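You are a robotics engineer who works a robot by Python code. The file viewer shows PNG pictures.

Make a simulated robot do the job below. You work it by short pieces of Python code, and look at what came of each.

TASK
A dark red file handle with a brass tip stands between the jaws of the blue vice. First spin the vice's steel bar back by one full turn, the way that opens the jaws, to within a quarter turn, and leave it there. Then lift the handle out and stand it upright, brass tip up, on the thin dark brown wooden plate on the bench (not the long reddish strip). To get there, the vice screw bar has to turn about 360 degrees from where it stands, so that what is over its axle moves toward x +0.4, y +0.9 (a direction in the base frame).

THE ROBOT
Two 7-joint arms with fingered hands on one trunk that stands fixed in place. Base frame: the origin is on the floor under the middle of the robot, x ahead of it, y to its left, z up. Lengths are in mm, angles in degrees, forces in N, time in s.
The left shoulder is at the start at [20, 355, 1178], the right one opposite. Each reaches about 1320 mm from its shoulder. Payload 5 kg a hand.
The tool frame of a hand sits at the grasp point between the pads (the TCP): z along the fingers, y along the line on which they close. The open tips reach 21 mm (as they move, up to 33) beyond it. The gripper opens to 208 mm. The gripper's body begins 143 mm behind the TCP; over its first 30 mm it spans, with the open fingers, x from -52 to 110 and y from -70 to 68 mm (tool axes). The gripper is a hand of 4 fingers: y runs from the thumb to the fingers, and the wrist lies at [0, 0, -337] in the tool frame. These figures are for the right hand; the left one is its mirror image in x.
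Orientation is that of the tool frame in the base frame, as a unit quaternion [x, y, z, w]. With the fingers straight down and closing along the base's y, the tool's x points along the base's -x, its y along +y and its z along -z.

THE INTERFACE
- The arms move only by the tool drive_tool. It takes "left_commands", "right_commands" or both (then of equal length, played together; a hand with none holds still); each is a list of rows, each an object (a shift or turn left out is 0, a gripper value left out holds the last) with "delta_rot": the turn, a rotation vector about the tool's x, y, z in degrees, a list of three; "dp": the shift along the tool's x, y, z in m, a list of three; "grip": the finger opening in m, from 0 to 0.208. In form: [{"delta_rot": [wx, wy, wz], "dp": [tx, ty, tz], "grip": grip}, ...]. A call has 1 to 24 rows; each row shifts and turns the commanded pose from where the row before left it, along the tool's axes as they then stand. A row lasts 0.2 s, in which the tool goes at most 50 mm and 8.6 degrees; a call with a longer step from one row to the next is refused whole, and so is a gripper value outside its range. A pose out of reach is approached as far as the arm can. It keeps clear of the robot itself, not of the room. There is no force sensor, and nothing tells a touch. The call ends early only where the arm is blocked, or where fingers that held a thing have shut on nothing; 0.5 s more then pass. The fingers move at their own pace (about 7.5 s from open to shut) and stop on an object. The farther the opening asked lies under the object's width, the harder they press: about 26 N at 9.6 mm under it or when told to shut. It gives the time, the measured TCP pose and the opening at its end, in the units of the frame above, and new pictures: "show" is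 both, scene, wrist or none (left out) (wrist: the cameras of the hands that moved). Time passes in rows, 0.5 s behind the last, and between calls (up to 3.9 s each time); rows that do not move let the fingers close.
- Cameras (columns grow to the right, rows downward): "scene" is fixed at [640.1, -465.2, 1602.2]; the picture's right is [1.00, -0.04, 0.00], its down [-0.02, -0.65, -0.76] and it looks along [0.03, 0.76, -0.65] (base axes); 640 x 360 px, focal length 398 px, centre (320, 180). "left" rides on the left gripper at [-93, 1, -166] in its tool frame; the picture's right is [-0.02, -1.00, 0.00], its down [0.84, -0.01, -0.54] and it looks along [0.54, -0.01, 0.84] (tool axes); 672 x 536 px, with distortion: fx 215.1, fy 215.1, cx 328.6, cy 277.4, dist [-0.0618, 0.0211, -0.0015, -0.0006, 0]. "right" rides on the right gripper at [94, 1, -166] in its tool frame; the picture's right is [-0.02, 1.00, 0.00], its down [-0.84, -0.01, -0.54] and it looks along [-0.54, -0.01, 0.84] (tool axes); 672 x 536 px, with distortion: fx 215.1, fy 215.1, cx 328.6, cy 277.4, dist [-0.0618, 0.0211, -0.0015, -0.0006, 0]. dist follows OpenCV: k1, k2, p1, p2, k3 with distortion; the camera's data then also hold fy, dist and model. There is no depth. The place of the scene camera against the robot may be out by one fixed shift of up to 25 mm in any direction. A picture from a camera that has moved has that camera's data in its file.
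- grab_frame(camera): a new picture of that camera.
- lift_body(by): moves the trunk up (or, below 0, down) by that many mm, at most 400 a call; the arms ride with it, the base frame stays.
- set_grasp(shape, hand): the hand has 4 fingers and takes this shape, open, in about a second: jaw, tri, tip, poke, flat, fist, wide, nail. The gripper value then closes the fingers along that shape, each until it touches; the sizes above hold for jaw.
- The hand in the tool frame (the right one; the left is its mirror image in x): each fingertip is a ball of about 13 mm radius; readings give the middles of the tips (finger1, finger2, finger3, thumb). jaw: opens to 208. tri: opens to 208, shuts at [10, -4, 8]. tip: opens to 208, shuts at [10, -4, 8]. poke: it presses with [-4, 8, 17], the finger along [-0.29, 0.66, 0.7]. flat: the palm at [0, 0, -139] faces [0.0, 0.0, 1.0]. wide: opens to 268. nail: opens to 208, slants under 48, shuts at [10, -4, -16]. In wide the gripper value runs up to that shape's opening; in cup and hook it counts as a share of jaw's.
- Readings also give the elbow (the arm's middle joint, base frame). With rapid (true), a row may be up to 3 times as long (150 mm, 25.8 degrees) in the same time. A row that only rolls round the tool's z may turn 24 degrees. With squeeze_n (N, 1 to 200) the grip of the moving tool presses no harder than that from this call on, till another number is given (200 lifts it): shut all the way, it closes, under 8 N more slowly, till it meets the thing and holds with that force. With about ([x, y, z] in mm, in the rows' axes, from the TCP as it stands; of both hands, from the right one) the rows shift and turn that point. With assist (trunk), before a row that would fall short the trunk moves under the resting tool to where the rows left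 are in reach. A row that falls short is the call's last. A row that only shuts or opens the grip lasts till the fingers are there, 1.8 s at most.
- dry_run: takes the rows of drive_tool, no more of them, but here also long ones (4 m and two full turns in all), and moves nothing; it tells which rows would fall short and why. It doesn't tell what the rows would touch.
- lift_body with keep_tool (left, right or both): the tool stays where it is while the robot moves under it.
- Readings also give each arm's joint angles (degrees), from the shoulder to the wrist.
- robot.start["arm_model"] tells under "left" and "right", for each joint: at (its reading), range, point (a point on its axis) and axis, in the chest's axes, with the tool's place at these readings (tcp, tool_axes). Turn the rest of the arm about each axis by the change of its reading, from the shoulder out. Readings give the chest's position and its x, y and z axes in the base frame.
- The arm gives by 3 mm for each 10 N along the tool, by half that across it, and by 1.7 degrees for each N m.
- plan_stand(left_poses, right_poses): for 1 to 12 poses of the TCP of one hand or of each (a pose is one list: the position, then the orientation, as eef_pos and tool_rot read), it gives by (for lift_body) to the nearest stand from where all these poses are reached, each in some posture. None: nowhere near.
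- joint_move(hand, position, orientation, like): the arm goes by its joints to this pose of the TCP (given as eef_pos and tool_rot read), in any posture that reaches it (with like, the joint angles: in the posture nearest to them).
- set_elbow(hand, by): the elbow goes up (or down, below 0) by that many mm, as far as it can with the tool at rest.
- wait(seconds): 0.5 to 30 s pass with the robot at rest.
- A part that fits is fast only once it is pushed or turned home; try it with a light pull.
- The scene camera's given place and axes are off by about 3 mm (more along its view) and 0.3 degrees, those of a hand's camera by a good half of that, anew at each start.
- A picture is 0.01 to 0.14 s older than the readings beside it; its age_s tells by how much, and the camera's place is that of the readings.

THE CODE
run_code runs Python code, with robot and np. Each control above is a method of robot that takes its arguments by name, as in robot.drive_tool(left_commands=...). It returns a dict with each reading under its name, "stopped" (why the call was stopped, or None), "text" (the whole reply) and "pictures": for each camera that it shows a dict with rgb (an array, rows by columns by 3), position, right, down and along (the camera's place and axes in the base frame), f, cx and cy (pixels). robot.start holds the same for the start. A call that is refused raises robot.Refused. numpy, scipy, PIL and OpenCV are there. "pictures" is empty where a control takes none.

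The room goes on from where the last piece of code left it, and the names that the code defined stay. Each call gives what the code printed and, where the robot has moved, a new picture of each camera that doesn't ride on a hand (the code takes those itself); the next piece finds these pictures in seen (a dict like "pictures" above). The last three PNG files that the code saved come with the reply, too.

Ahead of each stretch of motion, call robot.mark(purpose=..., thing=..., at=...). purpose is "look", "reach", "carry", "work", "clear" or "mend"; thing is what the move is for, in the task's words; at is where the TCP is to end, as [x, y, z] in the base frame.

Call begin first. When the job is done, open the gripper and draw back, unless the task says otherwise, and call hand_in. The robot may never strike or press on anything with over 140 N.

Request:
begin()

```text
The code runs in /workdir/runs/start0.
time: 0.0
left_eef_pos: [661.8, 660.8, 1208.8]
left_tool_rot: [-0.161, 0.987, 0.0, 0.0]
left_gripper_width: 207.9
left_shape: jaw
left_fingertips: [[-28.4, 116.4, 8.2], [28.8, 116.6, 7.4], [29.8, -116.7, 8.0], [-28.9, -116.7, 7.9]]
left_joint angles: [-22.0, 135.6, 22.5, 79.9, -48.0, 91.1, -63.0]
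left_elbow: [192.3, 701.0, 1511.8]
right_eef_pos: [466.8, -0.6, 1184.7]
right_tool_rot: [-0.161, 0.987, -0.001, 0.001]
right_gripper_width: 208.0
right_shape: jaw
right_fingertips: [[28.9, 116.0, 8.9], [-28.7, 116.1, 8.3], [-29.2, -115.6, 9.1], [29.1, -117.3, 8.1]]
right_joint angles: [120.0, 16.4, -81.5, 103.4, 122.3, -98.5, -16.7]
right_elbow: [451.4, -466.1, 1432.2]
trunk travel left (down, up): [-556.0, 65.0]
chest position: [0.1, 1.3, 1177.5]
chest axes: [[1.0, 0.0, -0.0014], [0.0, 1.0, 0.0], [0.0014, 0.0, 1.0]]
at 0 s; pictures: scene
```

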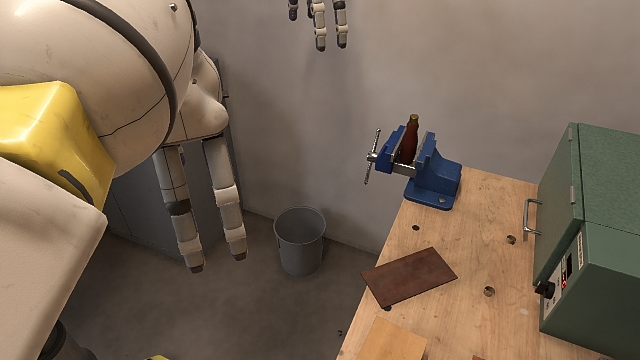

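```python
from PIL import Image
import cv2
print(robot.start.keys())
for k,v in robot.start.items():
    if k not in('pictures','text'): print(k,v)
P={}
for c in ['scene','left','right']:
    r=robot.grab_frame(camera=c)
    p=r['pictures'][c]; P[c]=p
    print(c,{k:v for k,v in p.items() if k!='rgb'})
im=Image.fromarray(P['scene']['rgb']).crop((340,90,500,230)).resize((1280,1120),Image.LANCZOS); im.save('a.png')
Image.fromarray(P['left']['rgb']).resize((1344,1072),Image.LANCZOS).save('b.png')
Image.fromarray(P['right']['rgb']).resize((1344,1072),Image.LANCZOS).save('c.png')
```

```text
dict_keys(['stopped', 'text', 'time', 'left_eef_pos', 'left_tool_rot', 'left_gripper_width', 'left_shape', 'left_fingertips', 'left_joint angles', 'left_elbow', 'right_eef_pos', 'right_tool_rot', 'right_gripper_width', 'right_shape', 'right_fingertips', 'right_joint angles', 'right_elbow', 'trunk travel left (down, up)', 'chest position', 'chest axes', 'pictures', 'arm_model'])
stopped None
time 0.0
left_eef_pos [661.8, 660.8, 1208.8]
left_tool_rot [-0.161, 0.987, 0.0, 0.0]
left_gripper_width 207.9
left_shape jaw
left_fingertips [[-28.4, 116.4, 8.2], [28.8, 116.6, 7.4], [29.8, -116.7, 8.0], [-28.9, -116.7, 7.9]]
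left_joint angles [-22.0, 135.6, 22.5, 79.9, -48.0, 91.1, -63.0]
left_elbow [192.3, 701.0, 1511.8]
right_eef_pos [466.8, -0.6, 1184.7]
right_tool_rot [-0.161, 0.987, -0.001, 0.001]
right_gripper_width 208.0
right_shape jaw
right_fingertips [[28.9, 116.0, 8.9], [-28.7, 116.1, 8.3], [-29.2, -115.6, 9.1], [29.1, -117.3, 8.1]]
right_joint angles [120.0, 16.4, -81.5, 103.4, 122.3, -98.5, -16.7]
right_elbow [451.4, -466.1, 1432.2]
trunk travel left (down, up) [-556.0, 65.0]
chest position [0.1, 1.3, 1177.5]
chest axes [[1.0, 0.0, -0.0014], [0.0, 1.0, 0.0], [0.0014, 0.0, 1.0]]
arm_model {'left': {'at': [-21.99, 135.61, 22.51, 79.88, -47.98, 91.08, -63.04], 'range': [[-66.0, 170.0], [-23.0, 147.0], [-147.0, 147.0], [2.0, 144.0], [-164.0, 164.0], [-115.0, 115.0], [-172.0, 172.0]], 'point': [[20.0, 268.6, 0.0], [20.0, 355.3, 0.0], [60.9, 462.3, 101.3], [192.0, 701.6, 334.0], [344.4, 707.0, 362.0], [660.7, 660.1, 368.5], [660.8, 660.1, 313.5]], 'axis': [[0.0, -1.0, 0.0], [0.9272, 0.0, -0.3745], [-0.2676, -0.6995, -0.6626], [0.113, 0.6602, -0.7426], [-0.989, 0.1465, -0.0203], [0.1465, 0.9892, 0.0002], [-0.0014, 0.0, 1.0]], 'slides': [False, False, False, False, False, False, False], 'tcp': [661.2, 660.1, 31.3], 'tool_axes': [[-0.9481, -0.3178, -0.0013], [-0.3178, 0.9481, -0.0004], [0.0014, 0.0, -1.0]]}, 'right': {'at': [120.04, 16.36, -81.47, 103.42, 122.26, -98.52, -16.73], 'range': [[-66.0, 170.0], [-23.0, 147.0], [-147.0, 147.0], [2.0, 144.0], [-164.0, 164.0], [-115.0, 115.0], [-172.0, 172.0]], 'point': [[20.0, -268.6, 0.0], [20.0, -355.3, 0.0], [147.0, -398.4, 73.4], [449.5, -463.6, 254.8], [476.4, -316.8, 296.9], [466.7, -0.6, 344.5], [466.8, -0.6, 289.5]], 'axis': [[0.0, -1.0, 0.0], [0.5006, 0.0, -0.8657], [0.8306, -0.2816, 0.4804], [-0.5312, -0.1422, 0.8352], [-0.0304, 0.9884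, 0.149], [0.9995, 0.0304, 0.0019], [0.0019, 0.0009, -1.0]], 'slides': [False, False, False, False, False, False, False], 'tcp': [467.3, -0.3, 7.4], 'tool_axes': [[-0.9485, -0.3169, -0.0021], [-0.3169, 0.9485, 0.0002], [0.0019, 0.0009, -1.0]]}}
scene {'position': array([ 640.1, -465.2, 1602.2]), 'right': array([ 0.9993, -0.0363,  0.    ]), 'down': array([-0.0237, -0.6539, -0.7562]), 'along': array([ 0.0274,  0.7557, -0.6543]), 'f': 397.7, 'cx': 320.0, 'cy': 180.0, 'age_s': 0.093}
left {'position': array([ 749.4,  691.9, 1374.5]), 'right': array([ 0.3305, -0.9438,  0.0017]), 'down': array([-0.7957, -0.2776,  0.5384]), 'along': array([-0.5077, -0.1792, -0.8427]), 'f': 215.1, 'cx': 328.6, 'cy': 277.4, 'fy': 215.1, 'dist': array([-0.0618,  0.0211, -0.0015, -0.0006,  0.    ]), 'model': 'radial', 'age_s': 0.024}
right {'position': array([ 378.6,  -28.1, 1351.7]), 'right': array([-3.055e-01,  9.522e-01, -6.000e-04]), 'down': array([0.8019, 0.2576, 0.5391]), 'along': array([ 0.5135,  0.1641, -0.8422]), 'f': 215.1, 'cx': 328.6, 'cy': 277.4, 'fy': 215.1, 'dist': array([-0.0618,  0.0211, -0.0015, -0.0006,  0.    ]), 'model': 'radial', 'age_s': 0.045}
at 0 s; pictures: a.png, b.png, c.png
```

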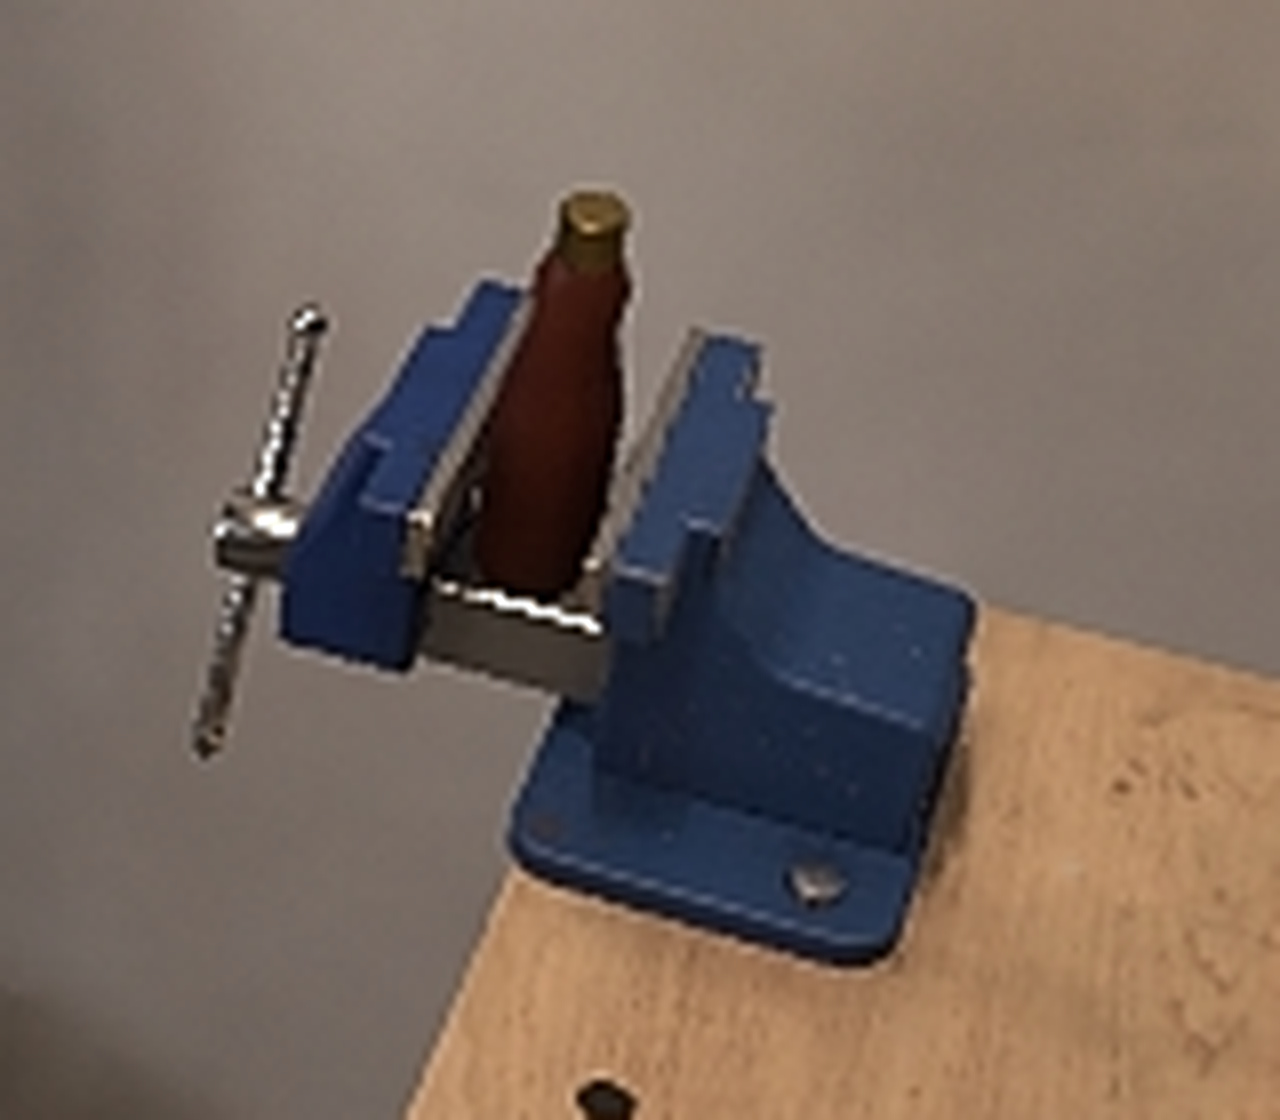

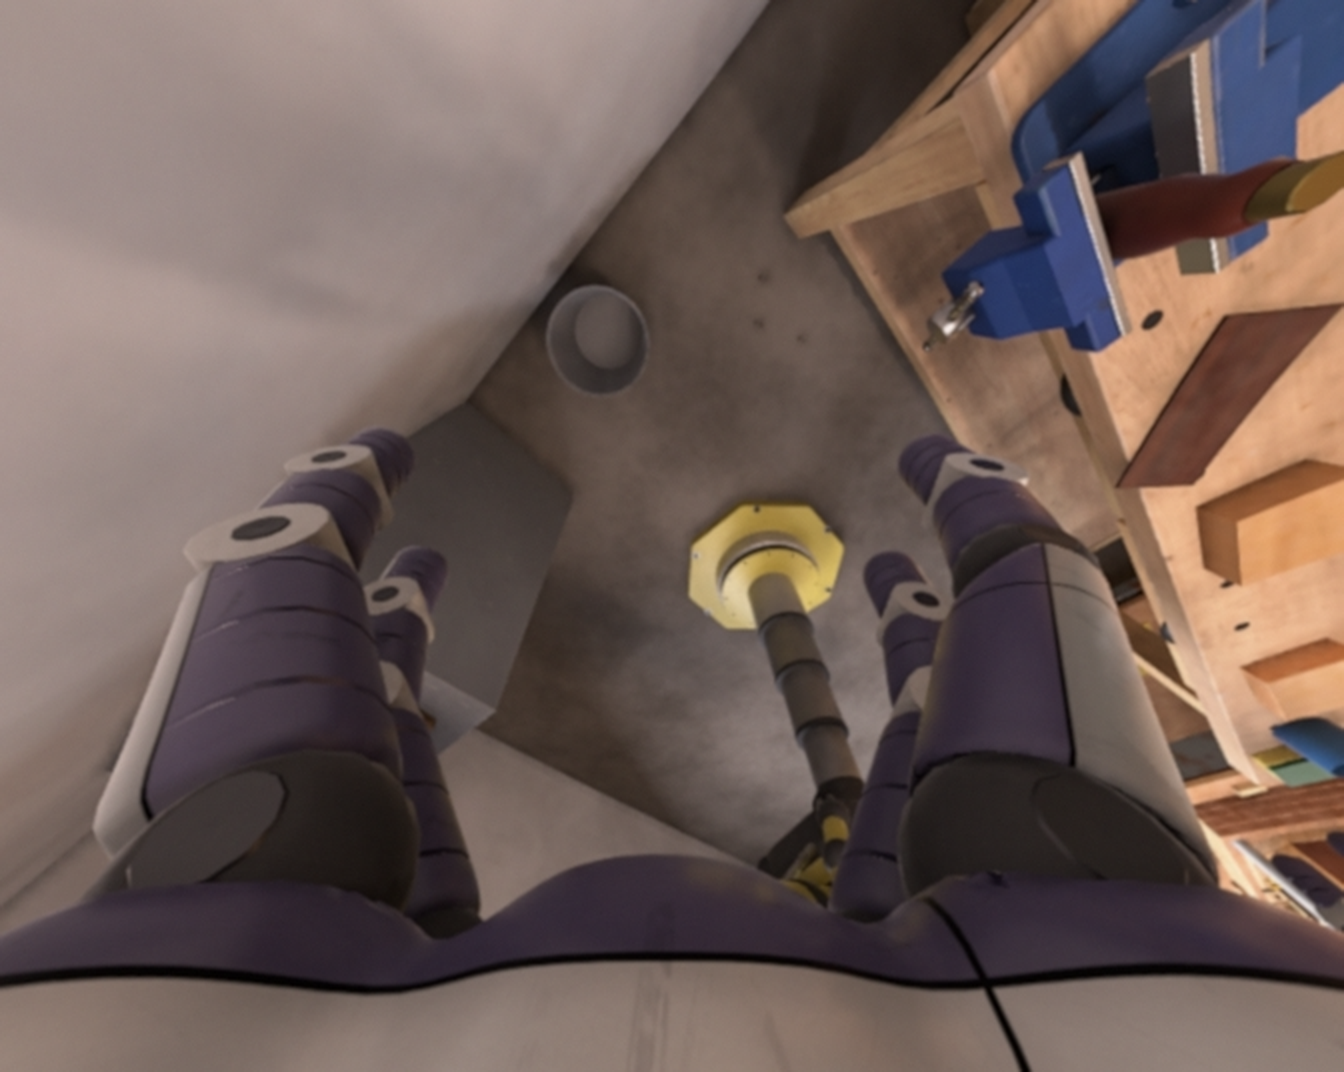

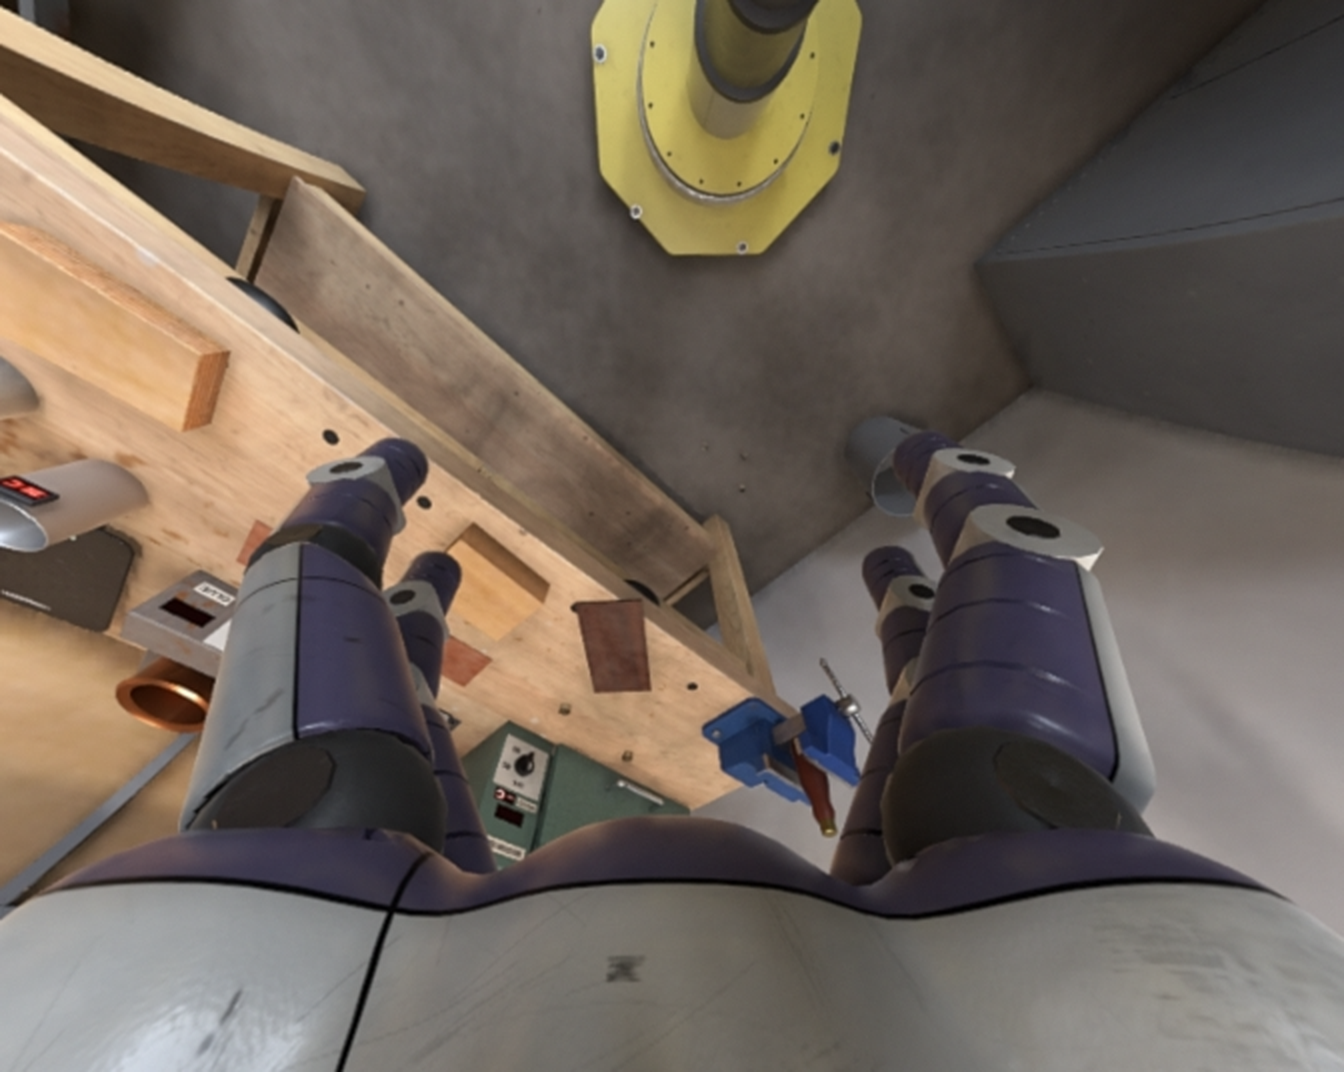

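```python
from PIL import ImageDraw
from scipy.spatial.transform import Rotation as Rot
def crop(p,box,s,name,grid=10,pts=None):
    im=Image.fromarray(p['rgb']).crop(box).resize(((box[2]-box[0])*s,(box[3]-box[1])*s),Image.BICUBIC)
    d=ImageDraw.Draw(im)
    if grid:
        for x in range((box[0]//grid+1)*grid,box[2],grid):
            X=(x-box[0]+0.5)*s; d.line([X,0,X,8],fill='yellow'); d.text((X+2,8),str(x),fill='yellow')
        for y in range((box[1]//grid+1)*grid,box[3],grid):
            Y=(y-box[1]+0.5)*s; d.line([0,Y,8,Y],fill='yellow'); d.text((10,Y-4),str(y),fill='yellow')
    if pts is not None:
        for q in pts:
            X=(q[0]-box[0]+0.5)*s;Y=(q[1]-box[1]+0.5)*s
            d.ellipse([X-2,Y-2,X+2,Y+2],outline='lime')
    im.save(name)
def ray(p,u,v):
    if 'dist' in p:
        K=np.array([[p['f'],0,p['cx']],[0,p['fy'],p['cy']],[0,0,1]])
        x,y=cv2.undistortPointsIter(np.array([[[u,v]]],float),K,np.array(p['dist']),None,None,(3,100,1e-9))[0,0]
    else: x,y=(u-p['cx'])/p['f'],(v-p['cy'])/p['f']
    d=x*p['right']+y*p['down']+p['along']
    return np.array(p['position'],float),d/np.linalg.norm(d)
def proj(p,X):
    X=np.atleast_2d(X)-p['position']
    c=np.stack([X@p['right'],X@p['down'],X@p['along']],1)
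    if 'dist' in p:
        K=np.array([[p['f'],0,p['cx']],[0,p['fy'],p['cy']],[0,0,1]])
        return cv2.projectPoints(c,np.zeros(3),np.zeros(3),K,np.array(p['dist']))[0][:,0]
    return np.stack([p['cx']+p['f']*c[:,0]/c[:,2],p['cy']+p['f']*c[:,1]/c[:,2]],1)
def tri(obs):
    A=np.zeros((3,3));b=np.zeros(3);rs=[]
    for p,u,v in obs:
        o,d=ray(p,u,v);M=np.eye(3)-np.outer(d,d);A+=M;b+=M@o;rs.append((o,M))
    X=np.linalg.solve(A,b)
    return X.round(1),[round(float(np.linalg.norm(M@(X-o))),1) for o,M in rs]
def onz(p,u,v,z):
    o,d=ray(p,u,v);return o+d*(z-o[2])/d[2]
crop(P['scene'],(355,105,470,220),9,'a.png')
crop(P['left'],(450,50,672,200),6,'b.png')
crop(P['right'],(340,315,450,425),9,'c.png')
```

```text
at 0 s; pictures: a.png, b.png, c.png
```

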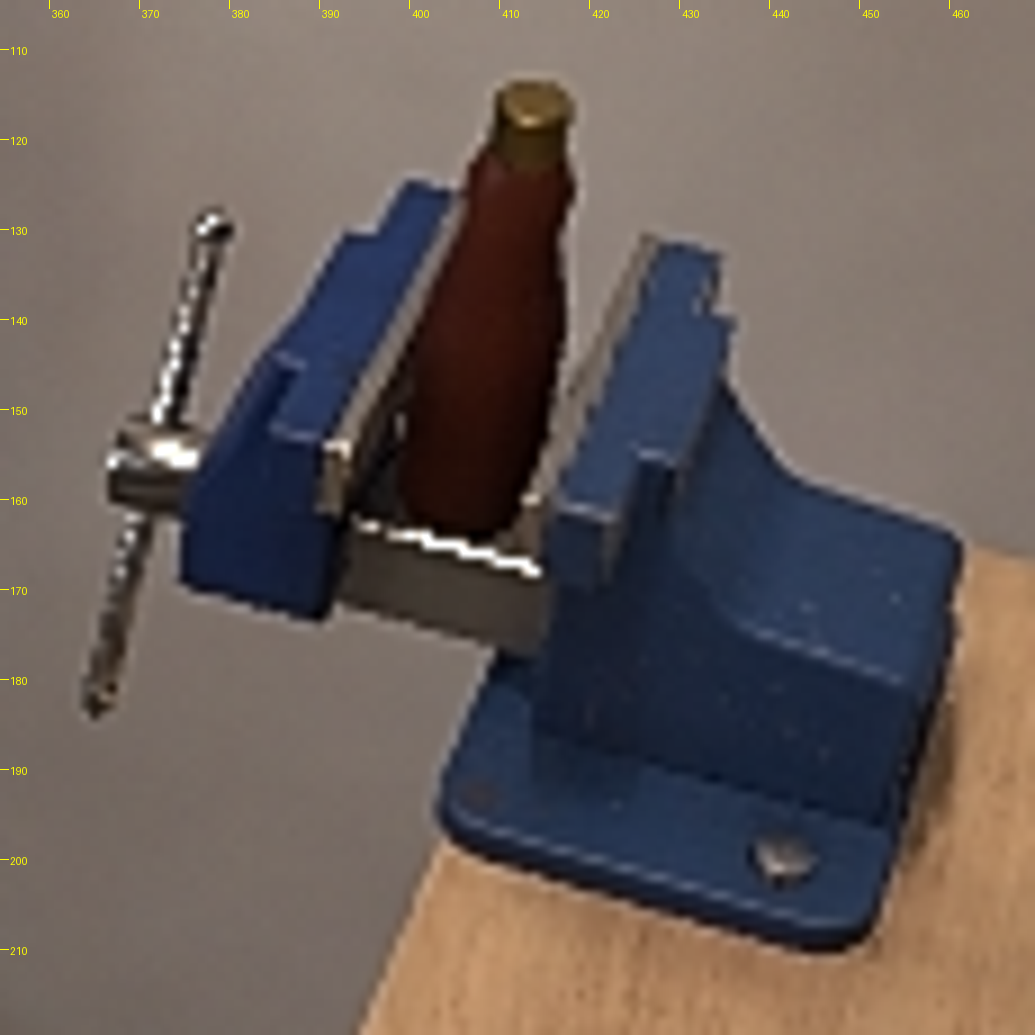

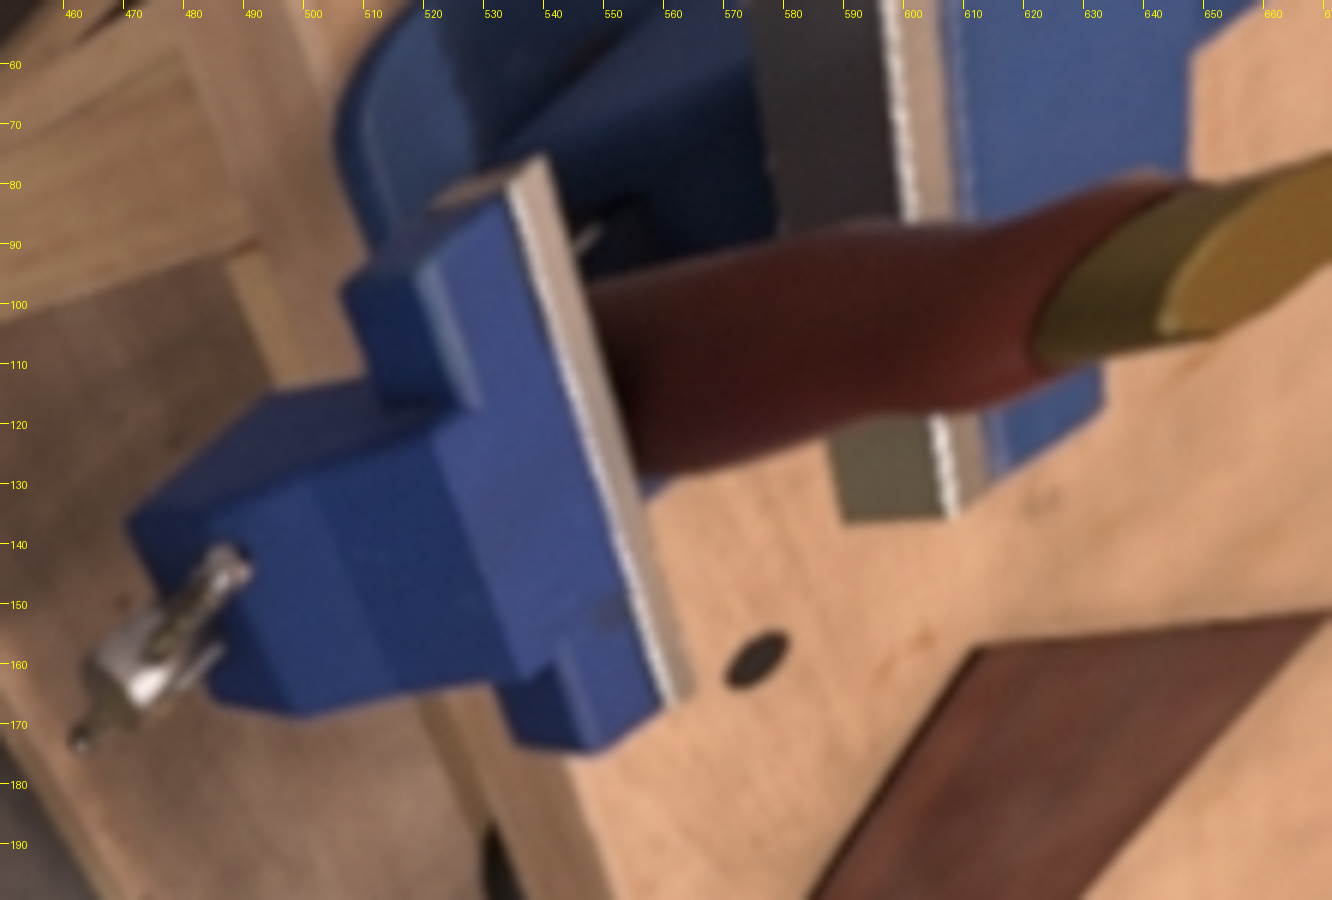

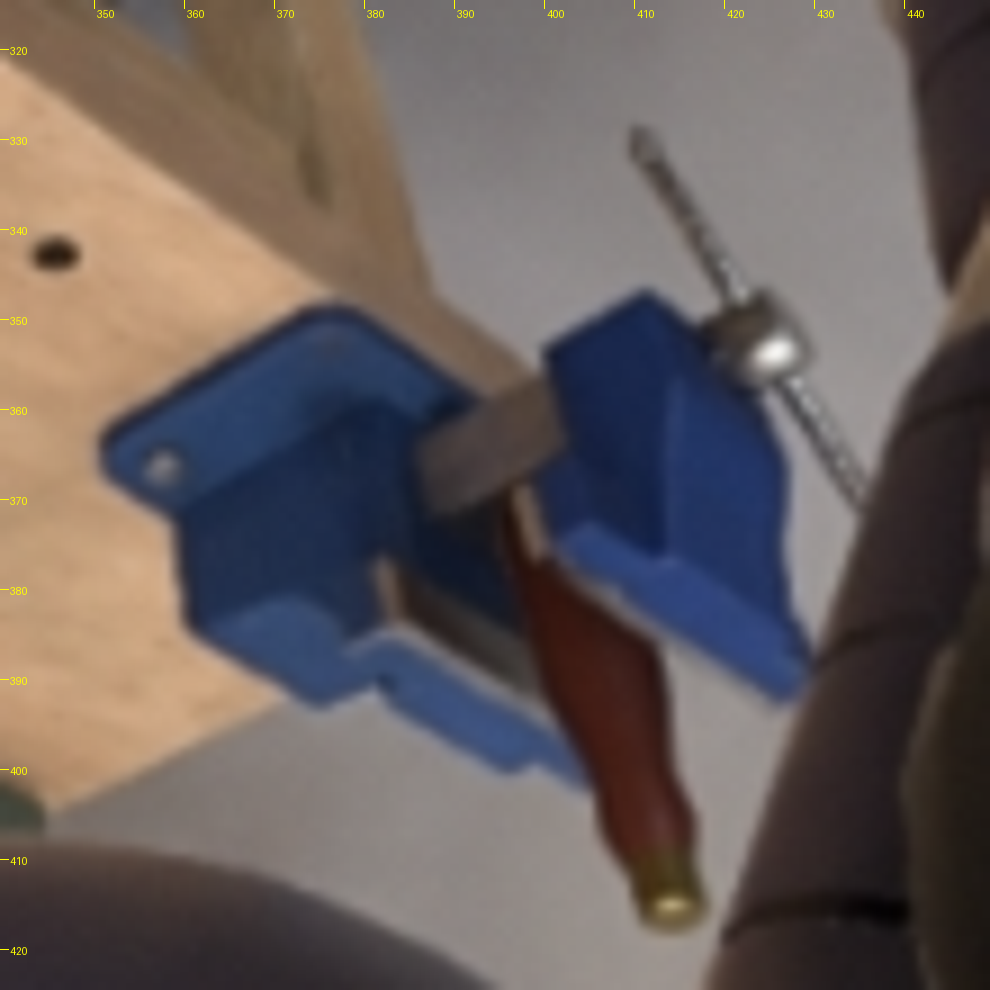

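```python
S,L,Rr=P['scene'],P['left'],P['right']
F={
'bar_top':[(S,378.2,129.7),(L,487.7,143.7)],
'bar_bot':[(S,365.2,182.3),(L,463,172.5),(Rr,410.8,330.3)],
'hub':[(S,371.3,156.5),(L,474,160),(Rr,424,352.5)],
'tip':[(S,413.8,116),(L,661,90),(Rr,414.2,415.3)],
'hole':[(S,415.7,227.5),(L,575.7,159.3),(Rr,345.7,342.6)],
'mj_near':[(S,393,154),(L,565,164.5),(Rr,398.5,376.5)],
'mj_far':[(S,406.5,126),(L,540,75)],
'fj_near':[(S,414,160),(L,608,135.5),(Rr,384,385)],
}
for k,o in F.items():
    print(k,tri(o), tri(o[1:]) if len(o)==3 else '', tri(o[:2]))
crop(S,(330,215,560,360),5,'a.png')
crop(L,(540,130,672,300),6,'b.png')
crop(Rr,(210,250,360,400),7,'c.png')
```

```text
bar_top (array([834.9, 454. , 985.8]), [0.1, 0.1])  (array([834.9, 454. , 985.8]), [0.1, 0.1])
bar_bot (array([798.8, 389.1, 852.9]), [3.0, 1.3, 3.5]) (array([797.3, 390.2, 855.8]), [1.4, 1.4]) (array([799.7, 386.8, 851.7]), [0.8, 0.8])
hub (array([816.7, 422.4, 920.9]), [3.1, 1.8, 3.7]) (array([815.9, 423.9, 923.9]), [1.9, 1.9]) (array([817.6, 419.9, 919. ]), [0.7, 0.7])
tip (array([ 902.3,  379.9, 1077.5]), [3.4, 3.1, 4.7]) (array([ 900.3,  381.6, 1079.9]), [3.1, 3.1]) (array([ 904. ,  375.6, 1077.1]), [0.7, 0.7])
hole (array([898.1, 192.6, 874.3]), [3.4, 2.7, 4.8]) (array([895.7, 194.8, 877.7]), [2.7, 2.7]) (array([899.2, 188.7, 874.2]), [0.0, 0.0])
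mj_near (array([ 850.5,  327. , 1000.4]), [3.1, 1.6, 3.5]) (array([ 848.8,  328.6, 1002.8]), [1.5, 1.5]) (array([851.4, 323.7, 999.4]), [0.3, 0.3])
mj_far (array([913.9, 451.9, 998.4]), [2.1, 2.1])  (array([913.9, 451.9, 998.4]), [2.1, 2.1])
fj_near (array([ 897.7,  303.3, 1000.7]), [5.0, 1.7, 5.1]) (array([ 894.9,  306.2, 1004.7]), [0.3, 0.3]) (array([898.7, 298.8, 998.3]), [0.9, 0.9])
at 0 s; pictures: a.png, b.png, c.png
```

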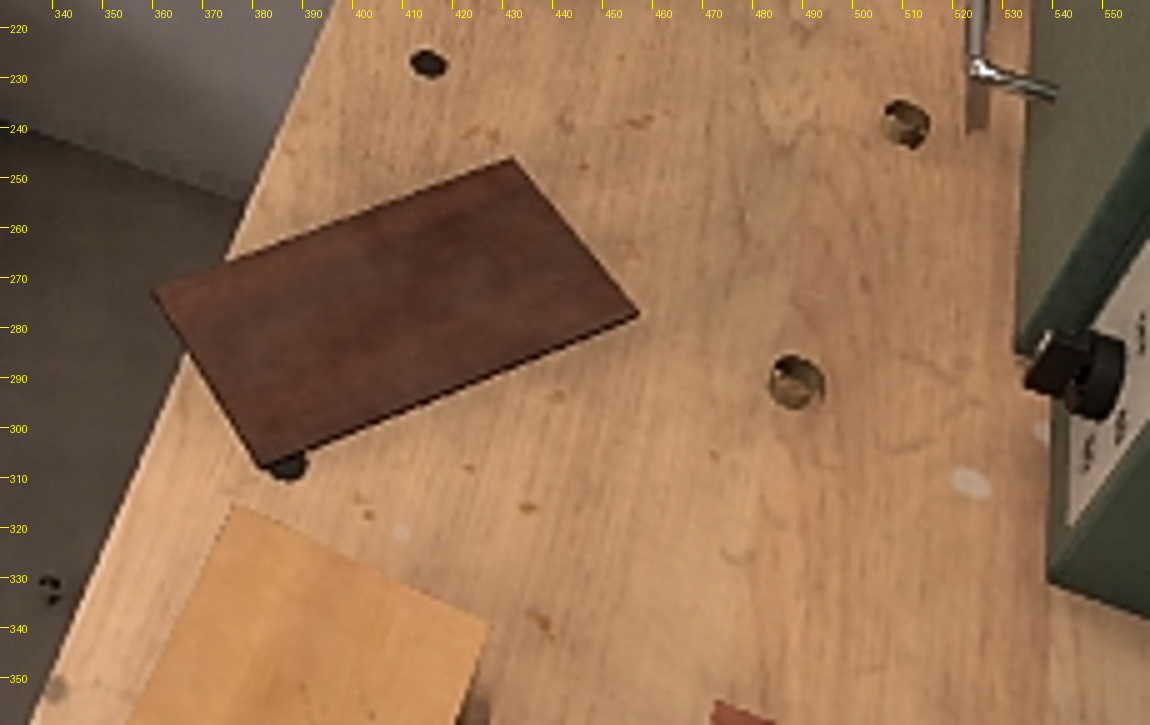

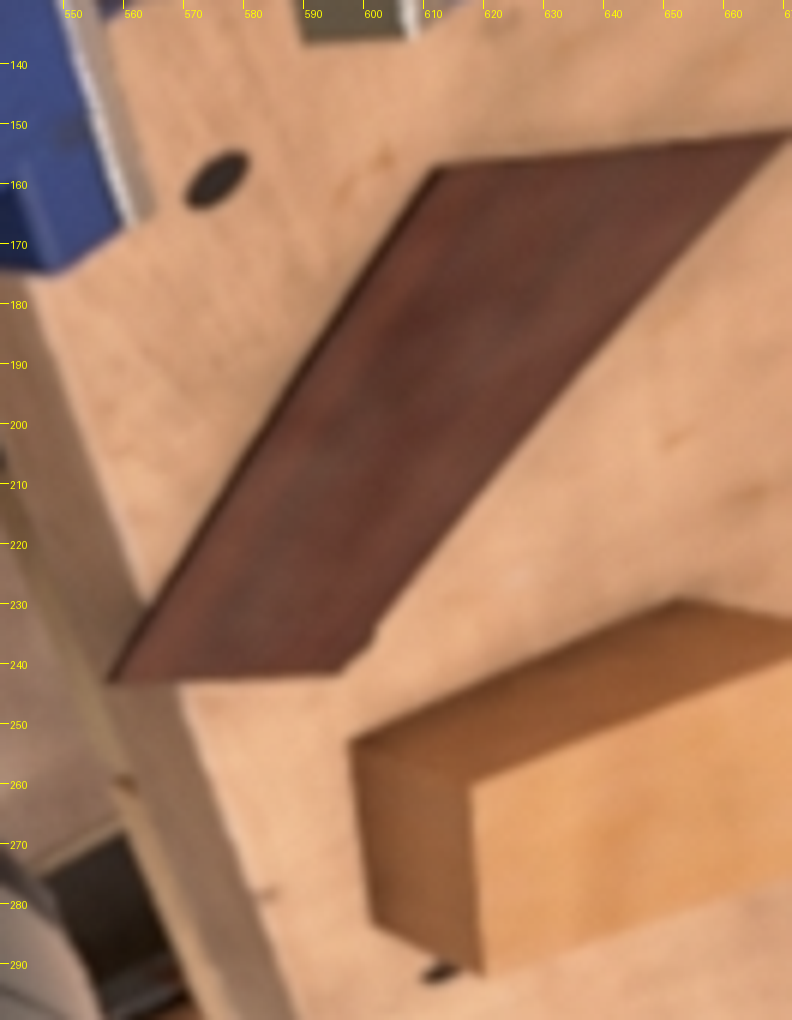

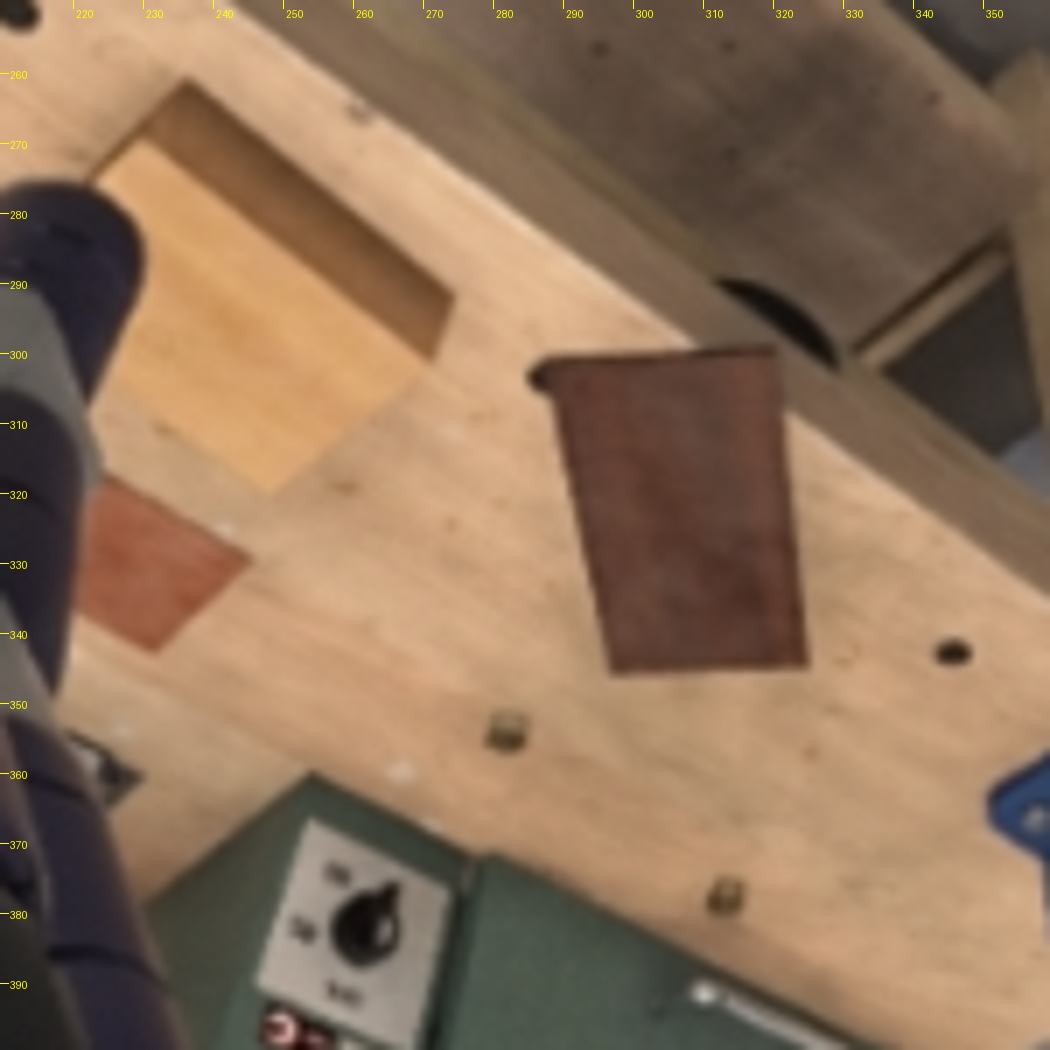

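```python
st=robot.start
def pose(r,h): return np.array(r[h+'_eef_pos'],float),Rot.from_quat(r[h+'_tool_rot'])
tp={}
for h in('left','right'):
    p,R=pose(st,h); tp[h]=p+R.apply(st[h+'_fingertips']); print(proj(S,tp[h]))
crop(S,(170,220,260,290),12,'a.png',pts=proj(S,tp['right']))
crop(S,(275,0,365,70),12,'b.png',pts=proj(S,tp['left']))
```

```text
[[308.91067915  11.25809594]
 [290.82863052  13.2064582 ]
 [317.66710891  42.10113095]
 [338.7284401   38.96349343]]
[[173.46544882 156.47948524]
 [206.49957699 149.26586021]
 [231.97334155 242.59096704]
 [188.91620919 254.88429108]]
at 0 s; pictures: a.png, b.png
```

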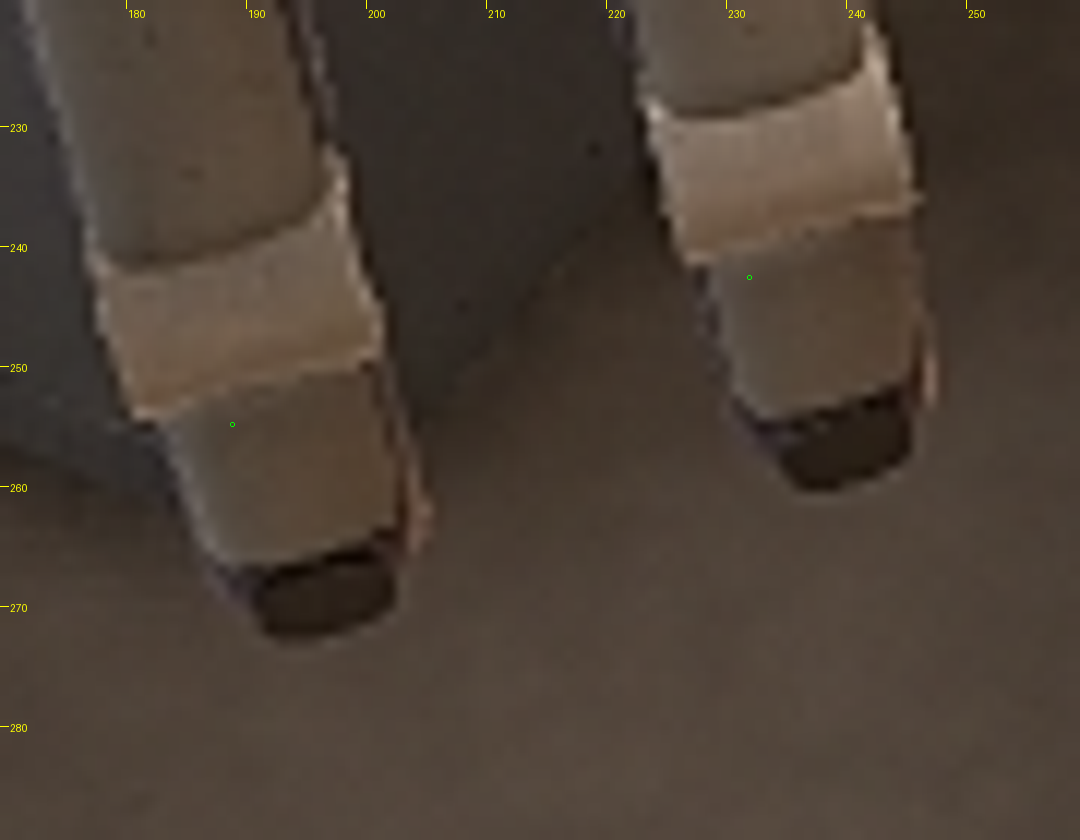

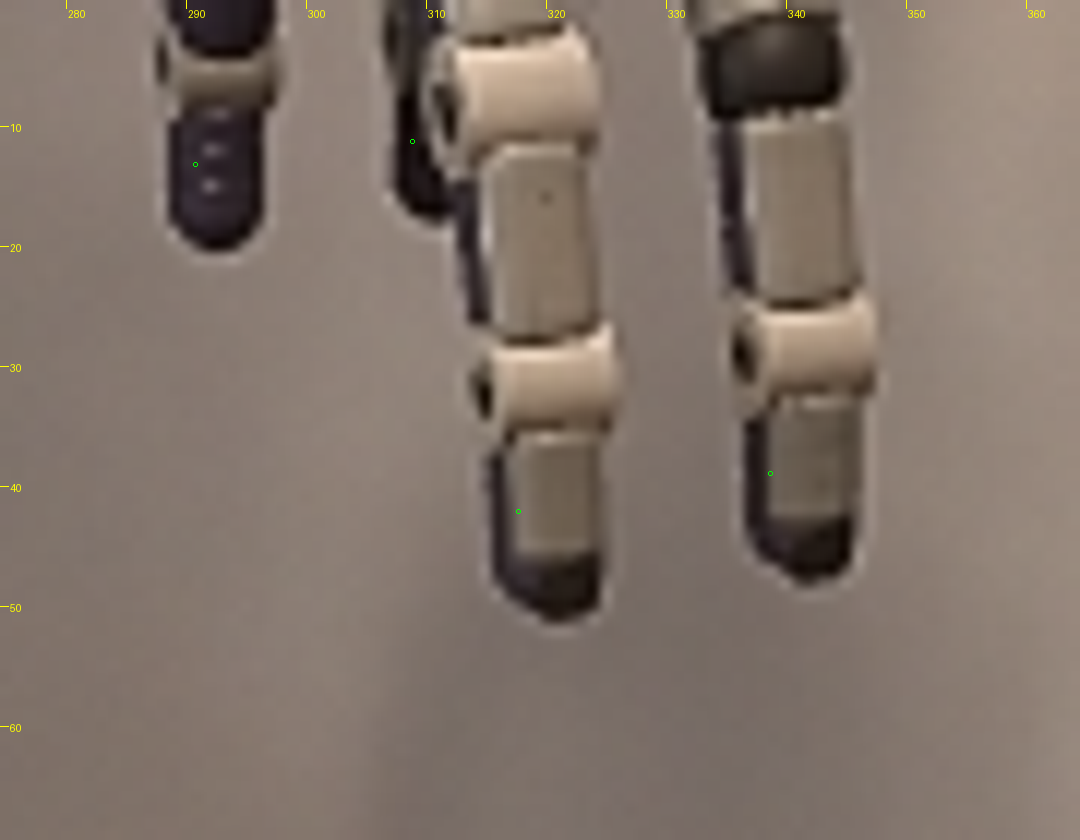

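```python
from scipy.optimize import least_squares
F.update({
'pl1':[(S,359.7,272.7),(L,558.3,243),(Rr,320.5,299.8)],
'pl2':[(S,432,245.8),(L,612.8,157.3),(Rr,325,344.6)],
'pl3':[(S,457.7,276.8),(L,672.5,150.8),(Rr,296.8,345.8)],
'pl4':[(S,382,307.5),(L,596.3,241.5),(Rr,287.7,301.3)],
'blk1':[(S,376.5,315),(L,617.8,260),(Rr,271.3,301.3)],
'blk2':[(S,427,339.7),(Rr,248.3,320.3)],
'blk3':[(L,597.5,253),(Rr,274.5,291.8)],
'blk4':[(L,601,283),(Rr,236,260.7)],
'blk5':[(L,620.3,292),(Rr,230,269.3)],
'spot':[(S,340.8,352),(L,583.3,278.5),(Rr,260.8,265.2)],
'spot2':[(S,435.2,316),(L,664,211.5),(Rr,259,319)],
'spot3':[(S,523.7,311.2),(Rr,266.7,359.5)],
'bolt':[(S,441.7,199.3),(Rr,357.7,366.5)],
})
del F['fj_near']; F['fj_near']=[(S,413.3,160),(L,607.5,135.5)]
known=[(tp['left'][1],(292.5,16.2)),(tp['left'][2],(320.3,46.5)),(tp['left'][3],(341.4,43.2)),(tp['right'][2],(238.5,251.5)),(tp['right'][3],(195,264))]
def adj(p,x):
    q=dict(p);R=Rot.from_rotvec(np.radians(x[3:6]))
    q['position']=p['position']+x[:3]
    for k in('right','down','along'): q[k]=R.apply(p[k])
    return q
names=list(F)
def res(x):
    c={id(S):adj(S,x[:6]),id(L):adj(L,x[6:12]),id(Rr):adj(Rr,x[12:18])}
    r=list(x[:3]/14)+list(x[3:6]/.25)+list(x[6:9]/1.7)+list(x[9:12]/.17)+list(x[12:15]/1.7)+list(x[15:18]/.17)
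    for i,n in enumerate(names):
        for p,u,v in F[n]: r+=list((proj(c[id(p)],x[18+3*i:21+3*i])[0]-[u,v])/.6)
    for X,uv in known: r+=list((proj(c[id(S)],X)[0]-uv)/.8)
    return np.array(r)
x0=np.r_[np.zeros(18),np.concatenate([tri(F[n])[0] for n in names])]
sol=least_squares(res,x0,loss='soft_l1')
np.set_printoptions(precision=2,suppress=True,linewidth=150)
print(sol.x[:18].reshape(3,6),np.abs(sol.fun).max(),sol.cost)
X={n:sol.x[18+3*i:21+3*i] for i,n in enumerate(names)}
for n in names: print(n,X[n])
xs,xl,xr=sol.x[:6],sol.x[6:12],sol.x[12:18]
S2,L2,R2=adj(S,xs),adj(L,xl),adj(Rr,xr)
b=X['bar_top']-X['bar_bot'];print(b,np.linalg.norm(b),(X['bar_top']+X['bar_bot'])/2)
d=X['mj_far']-X['mj_near'];print(np.degrees(np.arctan2(d[0],d[1])),np.degrees(np.arctan2(b[0],b[1])))
z=X['hole'][2]
e=[onz(S2,396.5,215,z),onz(S2,335.5,359,z)];d=e[0]-e[1];print(e,np.degrees(np.arctan2(d[0],d[1])))
e=[onz(R2,373,347.7,z),onz(R2,243,250,z),onz(R2,0,47,z)];d=e[0]-e[2];print(e,np.degrees(np.arctan2(d[0],d[1])))
```

```text
[[-9.83  9.38  8.45 -0.07 -0.04 -0.2 ]
 [-2.85  0.11 -0.2  -0.02  0.14 -0.09]
 [-0.65  0.37  1.7   0.22 -0.08  0.02]] 13.838064126947245 39.57551792004156
bar_top [828.53 459.51 994.78]
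bar_bot [793.68 392.07 861.09]
hub [812.16 425.29 928.51]
tip [ 896.99  382.81 1084.  ]
hole [892.   196.55 881.79]
mj_near [ 844.86  330.89 1006.73]
mj_far [ 907.84  456.91 1007.22]
pl1 [740.36  66.11 885.92]
pl2 [915.39 134.3  885.66]
pl3 [949.96  46.4  886.8 ]
pl4 [774.91 -20.59 886.34]
blk1 [754.01 -60.1  926.01]
blk2 [ 837.9  -110.73  924.5 ]
blk3 [753.83 -59.95 884.08]
blk4 [ 688.75 -169.34  882.14]
blk5 [ 688.56 -168.38  926.2 ]
spot [ 683.51 -107.42  881.56]
spot2 [868.08 -58.32 901.05]
spot3 [1062.24  -36.48  879.7 ]
bolt [972.99 270.97 902.81]
fj_near [ 890.35  307.29 1005.28]
[ 34.85  67.44 133.7 ] 153.7447092020686 [811.1  425.79 927.93]
26.55478392707831 27.32619831303809
[array([853.03, 240.59, 881.79]), array([ 672.8 , -120.05,  881.79])] 26.554300763478555
[array([888.  , 293.57, 881.79]), array([ 654.6 , -155.93,  881.79]), array([ 424.23, -534.28,  881.79])] 29.258056423439392
at 0 s; pictures: none, as the robot has not moved
```

```python
del F['spot2']; names=list(F)
x0=np.r_[np.zeros(18),np.concatenate([tri(F[n])[0] for n in names])]
sol=least_squares(res,x0,loss='soft_l1')
print(sol.x[:18].reshape(3,6),np.abs(sol.fun).max(),sol.cost)
X={n:sol.x[18+3*i:21+3*i] for i,n in enumerate(names)}
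xs,xl,xr=sol.x[:6],sol.x[6:12],sol.x[12:18]
S2,L2,R2=adj(S,xs),adj(L,xl),adj(Rr,xr)
th=np.radians(26.7); A=np.array([np.cos(th),-np.sin(th),0]);T=np.array([np.sin(th),np.cos(th),0]);Z=np.array([0,0,1.])
H=(X['bar_top']+X['bar_bot'])/2; V=np.stack([A,T,Z])
def tov(p): return (np.array(p)-H)@V.T
def fromv(q): return H+np.array(q)@V
print(H)
for n in names: print(n,X[n],tov(X[n]))
G={'nbf':[(S2,374.5,169),(L2,484.5,166),(R2,411.3,346.7)],'ntf':[(S2,375.2,158.5),(L2,499,169),(R2,414,356)],'nbb':[(S2,390.5,173.5),(R2,400,353.5)],
'ntop':[(S2,385,144),(L2,536,162),(R2,413,376.5)],'slide_tf':[(S2,415,168.3),(R2,387.5,372)],'slide_bf':[(S2,414.3,177.3),(R2,385.7,364)]}
for k,o in G.items(): x,e=tri(o);print(k,tov(x),e)
print('wall',[tov(onz(L2,u,v,0)) for u,v in[(384,0),(290,125),(236,199)]],[tov(onz(S2,u,v,0)) for u,v in[(378,255),(330,239),(245,209)]])
print('shoulder',tov([20,355,1178]),'elbow',tov(st['left_elbow']),'tcp',tov(st['left_eef_pos']),tov(st['right_eef_pos']))
print('cab',[tov(onz(R2,u,v,0)) for u,v in[(488,132),(515,194)]],[tov(onz(L2,u,v,0)) for u,v in[(286,246)]])
```

```text
[[-9.38  9.29  9.47 -0.12 -0.05 -0.17]
 [-2.56  0.11 -0.26  0.    0.13 -0.1 ]
 [-0.98  0.2   1.85  0.23 -0.07 -0.  ]] 1.735099913171041 12.002589217103873
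[811.36 425.95 927.68]
bar_top [828.78 459.68 994.63] [ 0.41 37.96 66.95]
bar_bot [793.93 392.22 860.73] [ -0.41 -37.96 -66.95]
hub [812.43 425.45 928.25] [1.19 0.03 0.57]
tip [ 897.22  382.96 1083.85] [ 96.03   0.18 156.17]
hole [892.3  196.66 881.4 ] [ 175.34 -168.47  -46.28]
mj_near [ 845.11  331.06 1006.53] [ 72.79 -69.61  78.85]
mj_far [ 908.09  457.09 1007.1 ] [72.43 71.28 79.42]
pl1 [740.59  66.14 885.43] [  98.45 -353.24  -42.25]
pl2 [915.69 134.38 885.25] [ 224.22 -213.6   -42.43]
pl3 [950.32  46.46 886.3 ] [ 294.66 -276.59  -41.38]
pl4 [775.24 -20.58 885.79] [ 168.37 -415.15  -41.89]
blk1 [754.32 -60.13 925.47] [ 167.46 -459.87   -2.21]
blk2 [ 838.44 -110.92  924.41] [ 265.43 -467.46   -3.27]
blk3 [754.05 -60.25 883.33] [ 167.26 -460.11  -44.35]
blk4 [ 688.89 -169.85  881.26] [ 158.3  -587.3   -46.42]
blk5 [ 688.71 -168.89  925.37] [ 157.71 -586.52   -2.31]
spot [ 683.78 -107.53  880.9 ] [ 125.74 -533.92  -46.78]
spot3 [1062.98  -36.53  879.42] [ 432.6  -300.11  -48.26]
bolt [973.38 271.02 902.59] [214.36 -65.61 -25.09]
fj_near [ 890.58  307.53 1005.13] [123.98 -70.2   77.45]
nbf [ 20.26 -31.95 -15.48] [0.7, 1.4, 1.1]
ntf [ 20.94 -35.98  22.62] [2.0, 0.6, 2.1]
nbb [ 66.05 -29.74 -16.58] [0.2, 0.2]
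ntop [ 43.53 -36.15  77.72] [2.4, 2.0, 3.5]
slide_tf [127.63 -27.54  20.22] [0.4, 0.4]
slide_bf [129.94 -22.35 -13.58] [0.0, 0.0]
wall [array([ 351.55,  412.97, -927.68]), array([-268.32,  407.09, -927.68]), array([-800.78,  392.73, -927.68])] [array([ -23.19,  413.7 , -927.68]), array([-286.94,  409.78, -927.68]), array([-816.05,  413.35, -927.68])]
shoulder [-675.09 -418.96  250.32] elbow [-676.63  -32.43  584.12] tcp [-239.13  142.61  281.12] [-116.16 -535.88  257.02]
cab [array([-827.8 ,  -24.28, -927.68]), array([-812.2 ,  410.27, -927.68])] [array([-822.46,  -32.83, -927.68])]
at 0 s; pictures: none, as the robot has not moved
```

```python
robot.mark(purpose="reach",thing="the vice's steel bar",at=[float(v) for v in fromv([4,-5,60])])
r=robot.set_grasp(shape='poke',hand='left'); print(r['text'])
p=robot.grab_frame(camera='left')['pictures']['left']
Image.fromarray(p['rgb']).resize((1344,1072),Image.LANCZOS).save('b.png')
```

```text
time: 1.6
left_eef_pos: [661.8, 660.7, 1208.9]
left_tool_rot: [-0.161, 0.987, 0.0, 0.0]
left_gripper_width: 0.1
left_shape: poke
left_fingertips: [[-29.5, 17.9, -47.8], [29.0, 16.1, -49.1], [29.3, -14.2, -48.6], [-3.2, 1.8, 5.7]]
left_joint angles: [-22.0, 135.6, 22.5, 79.8, -47.9, 91.1, -63.1]
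left_elbow: [191.6, 699.6, 1512.9]
right_eef_pos: [466.9, -0.6, 1184.7]
right_tool_rot: [-0.161, 0.987, -0.001, 0.001]
right_gripper_width: 208.0
right_shape: jaw
right_fingertips: [[28.9, 116.0, 8.9], [-28.7, 116.1, 8.3], [-29.2, -115.6, 9.1], [29.1, -117.3, 8.1]]
right_joint angles: [120.0, 16.4, -81.5, 103.4, 122.3, -98.5, -16.7]
right_elbow: [451.4, -466.1, 1432.2]
trunk travel left (down, up): [-556.0, 65.0]
chest position: [0.1, 1.3, 1177.5]
chest axes: [[1.0, 0.0, -0.0014], [0.0, 1.0, 0.0], [0.0014, 0.0, 1.0]]
at 2 s; pictures: scene, b.png
```

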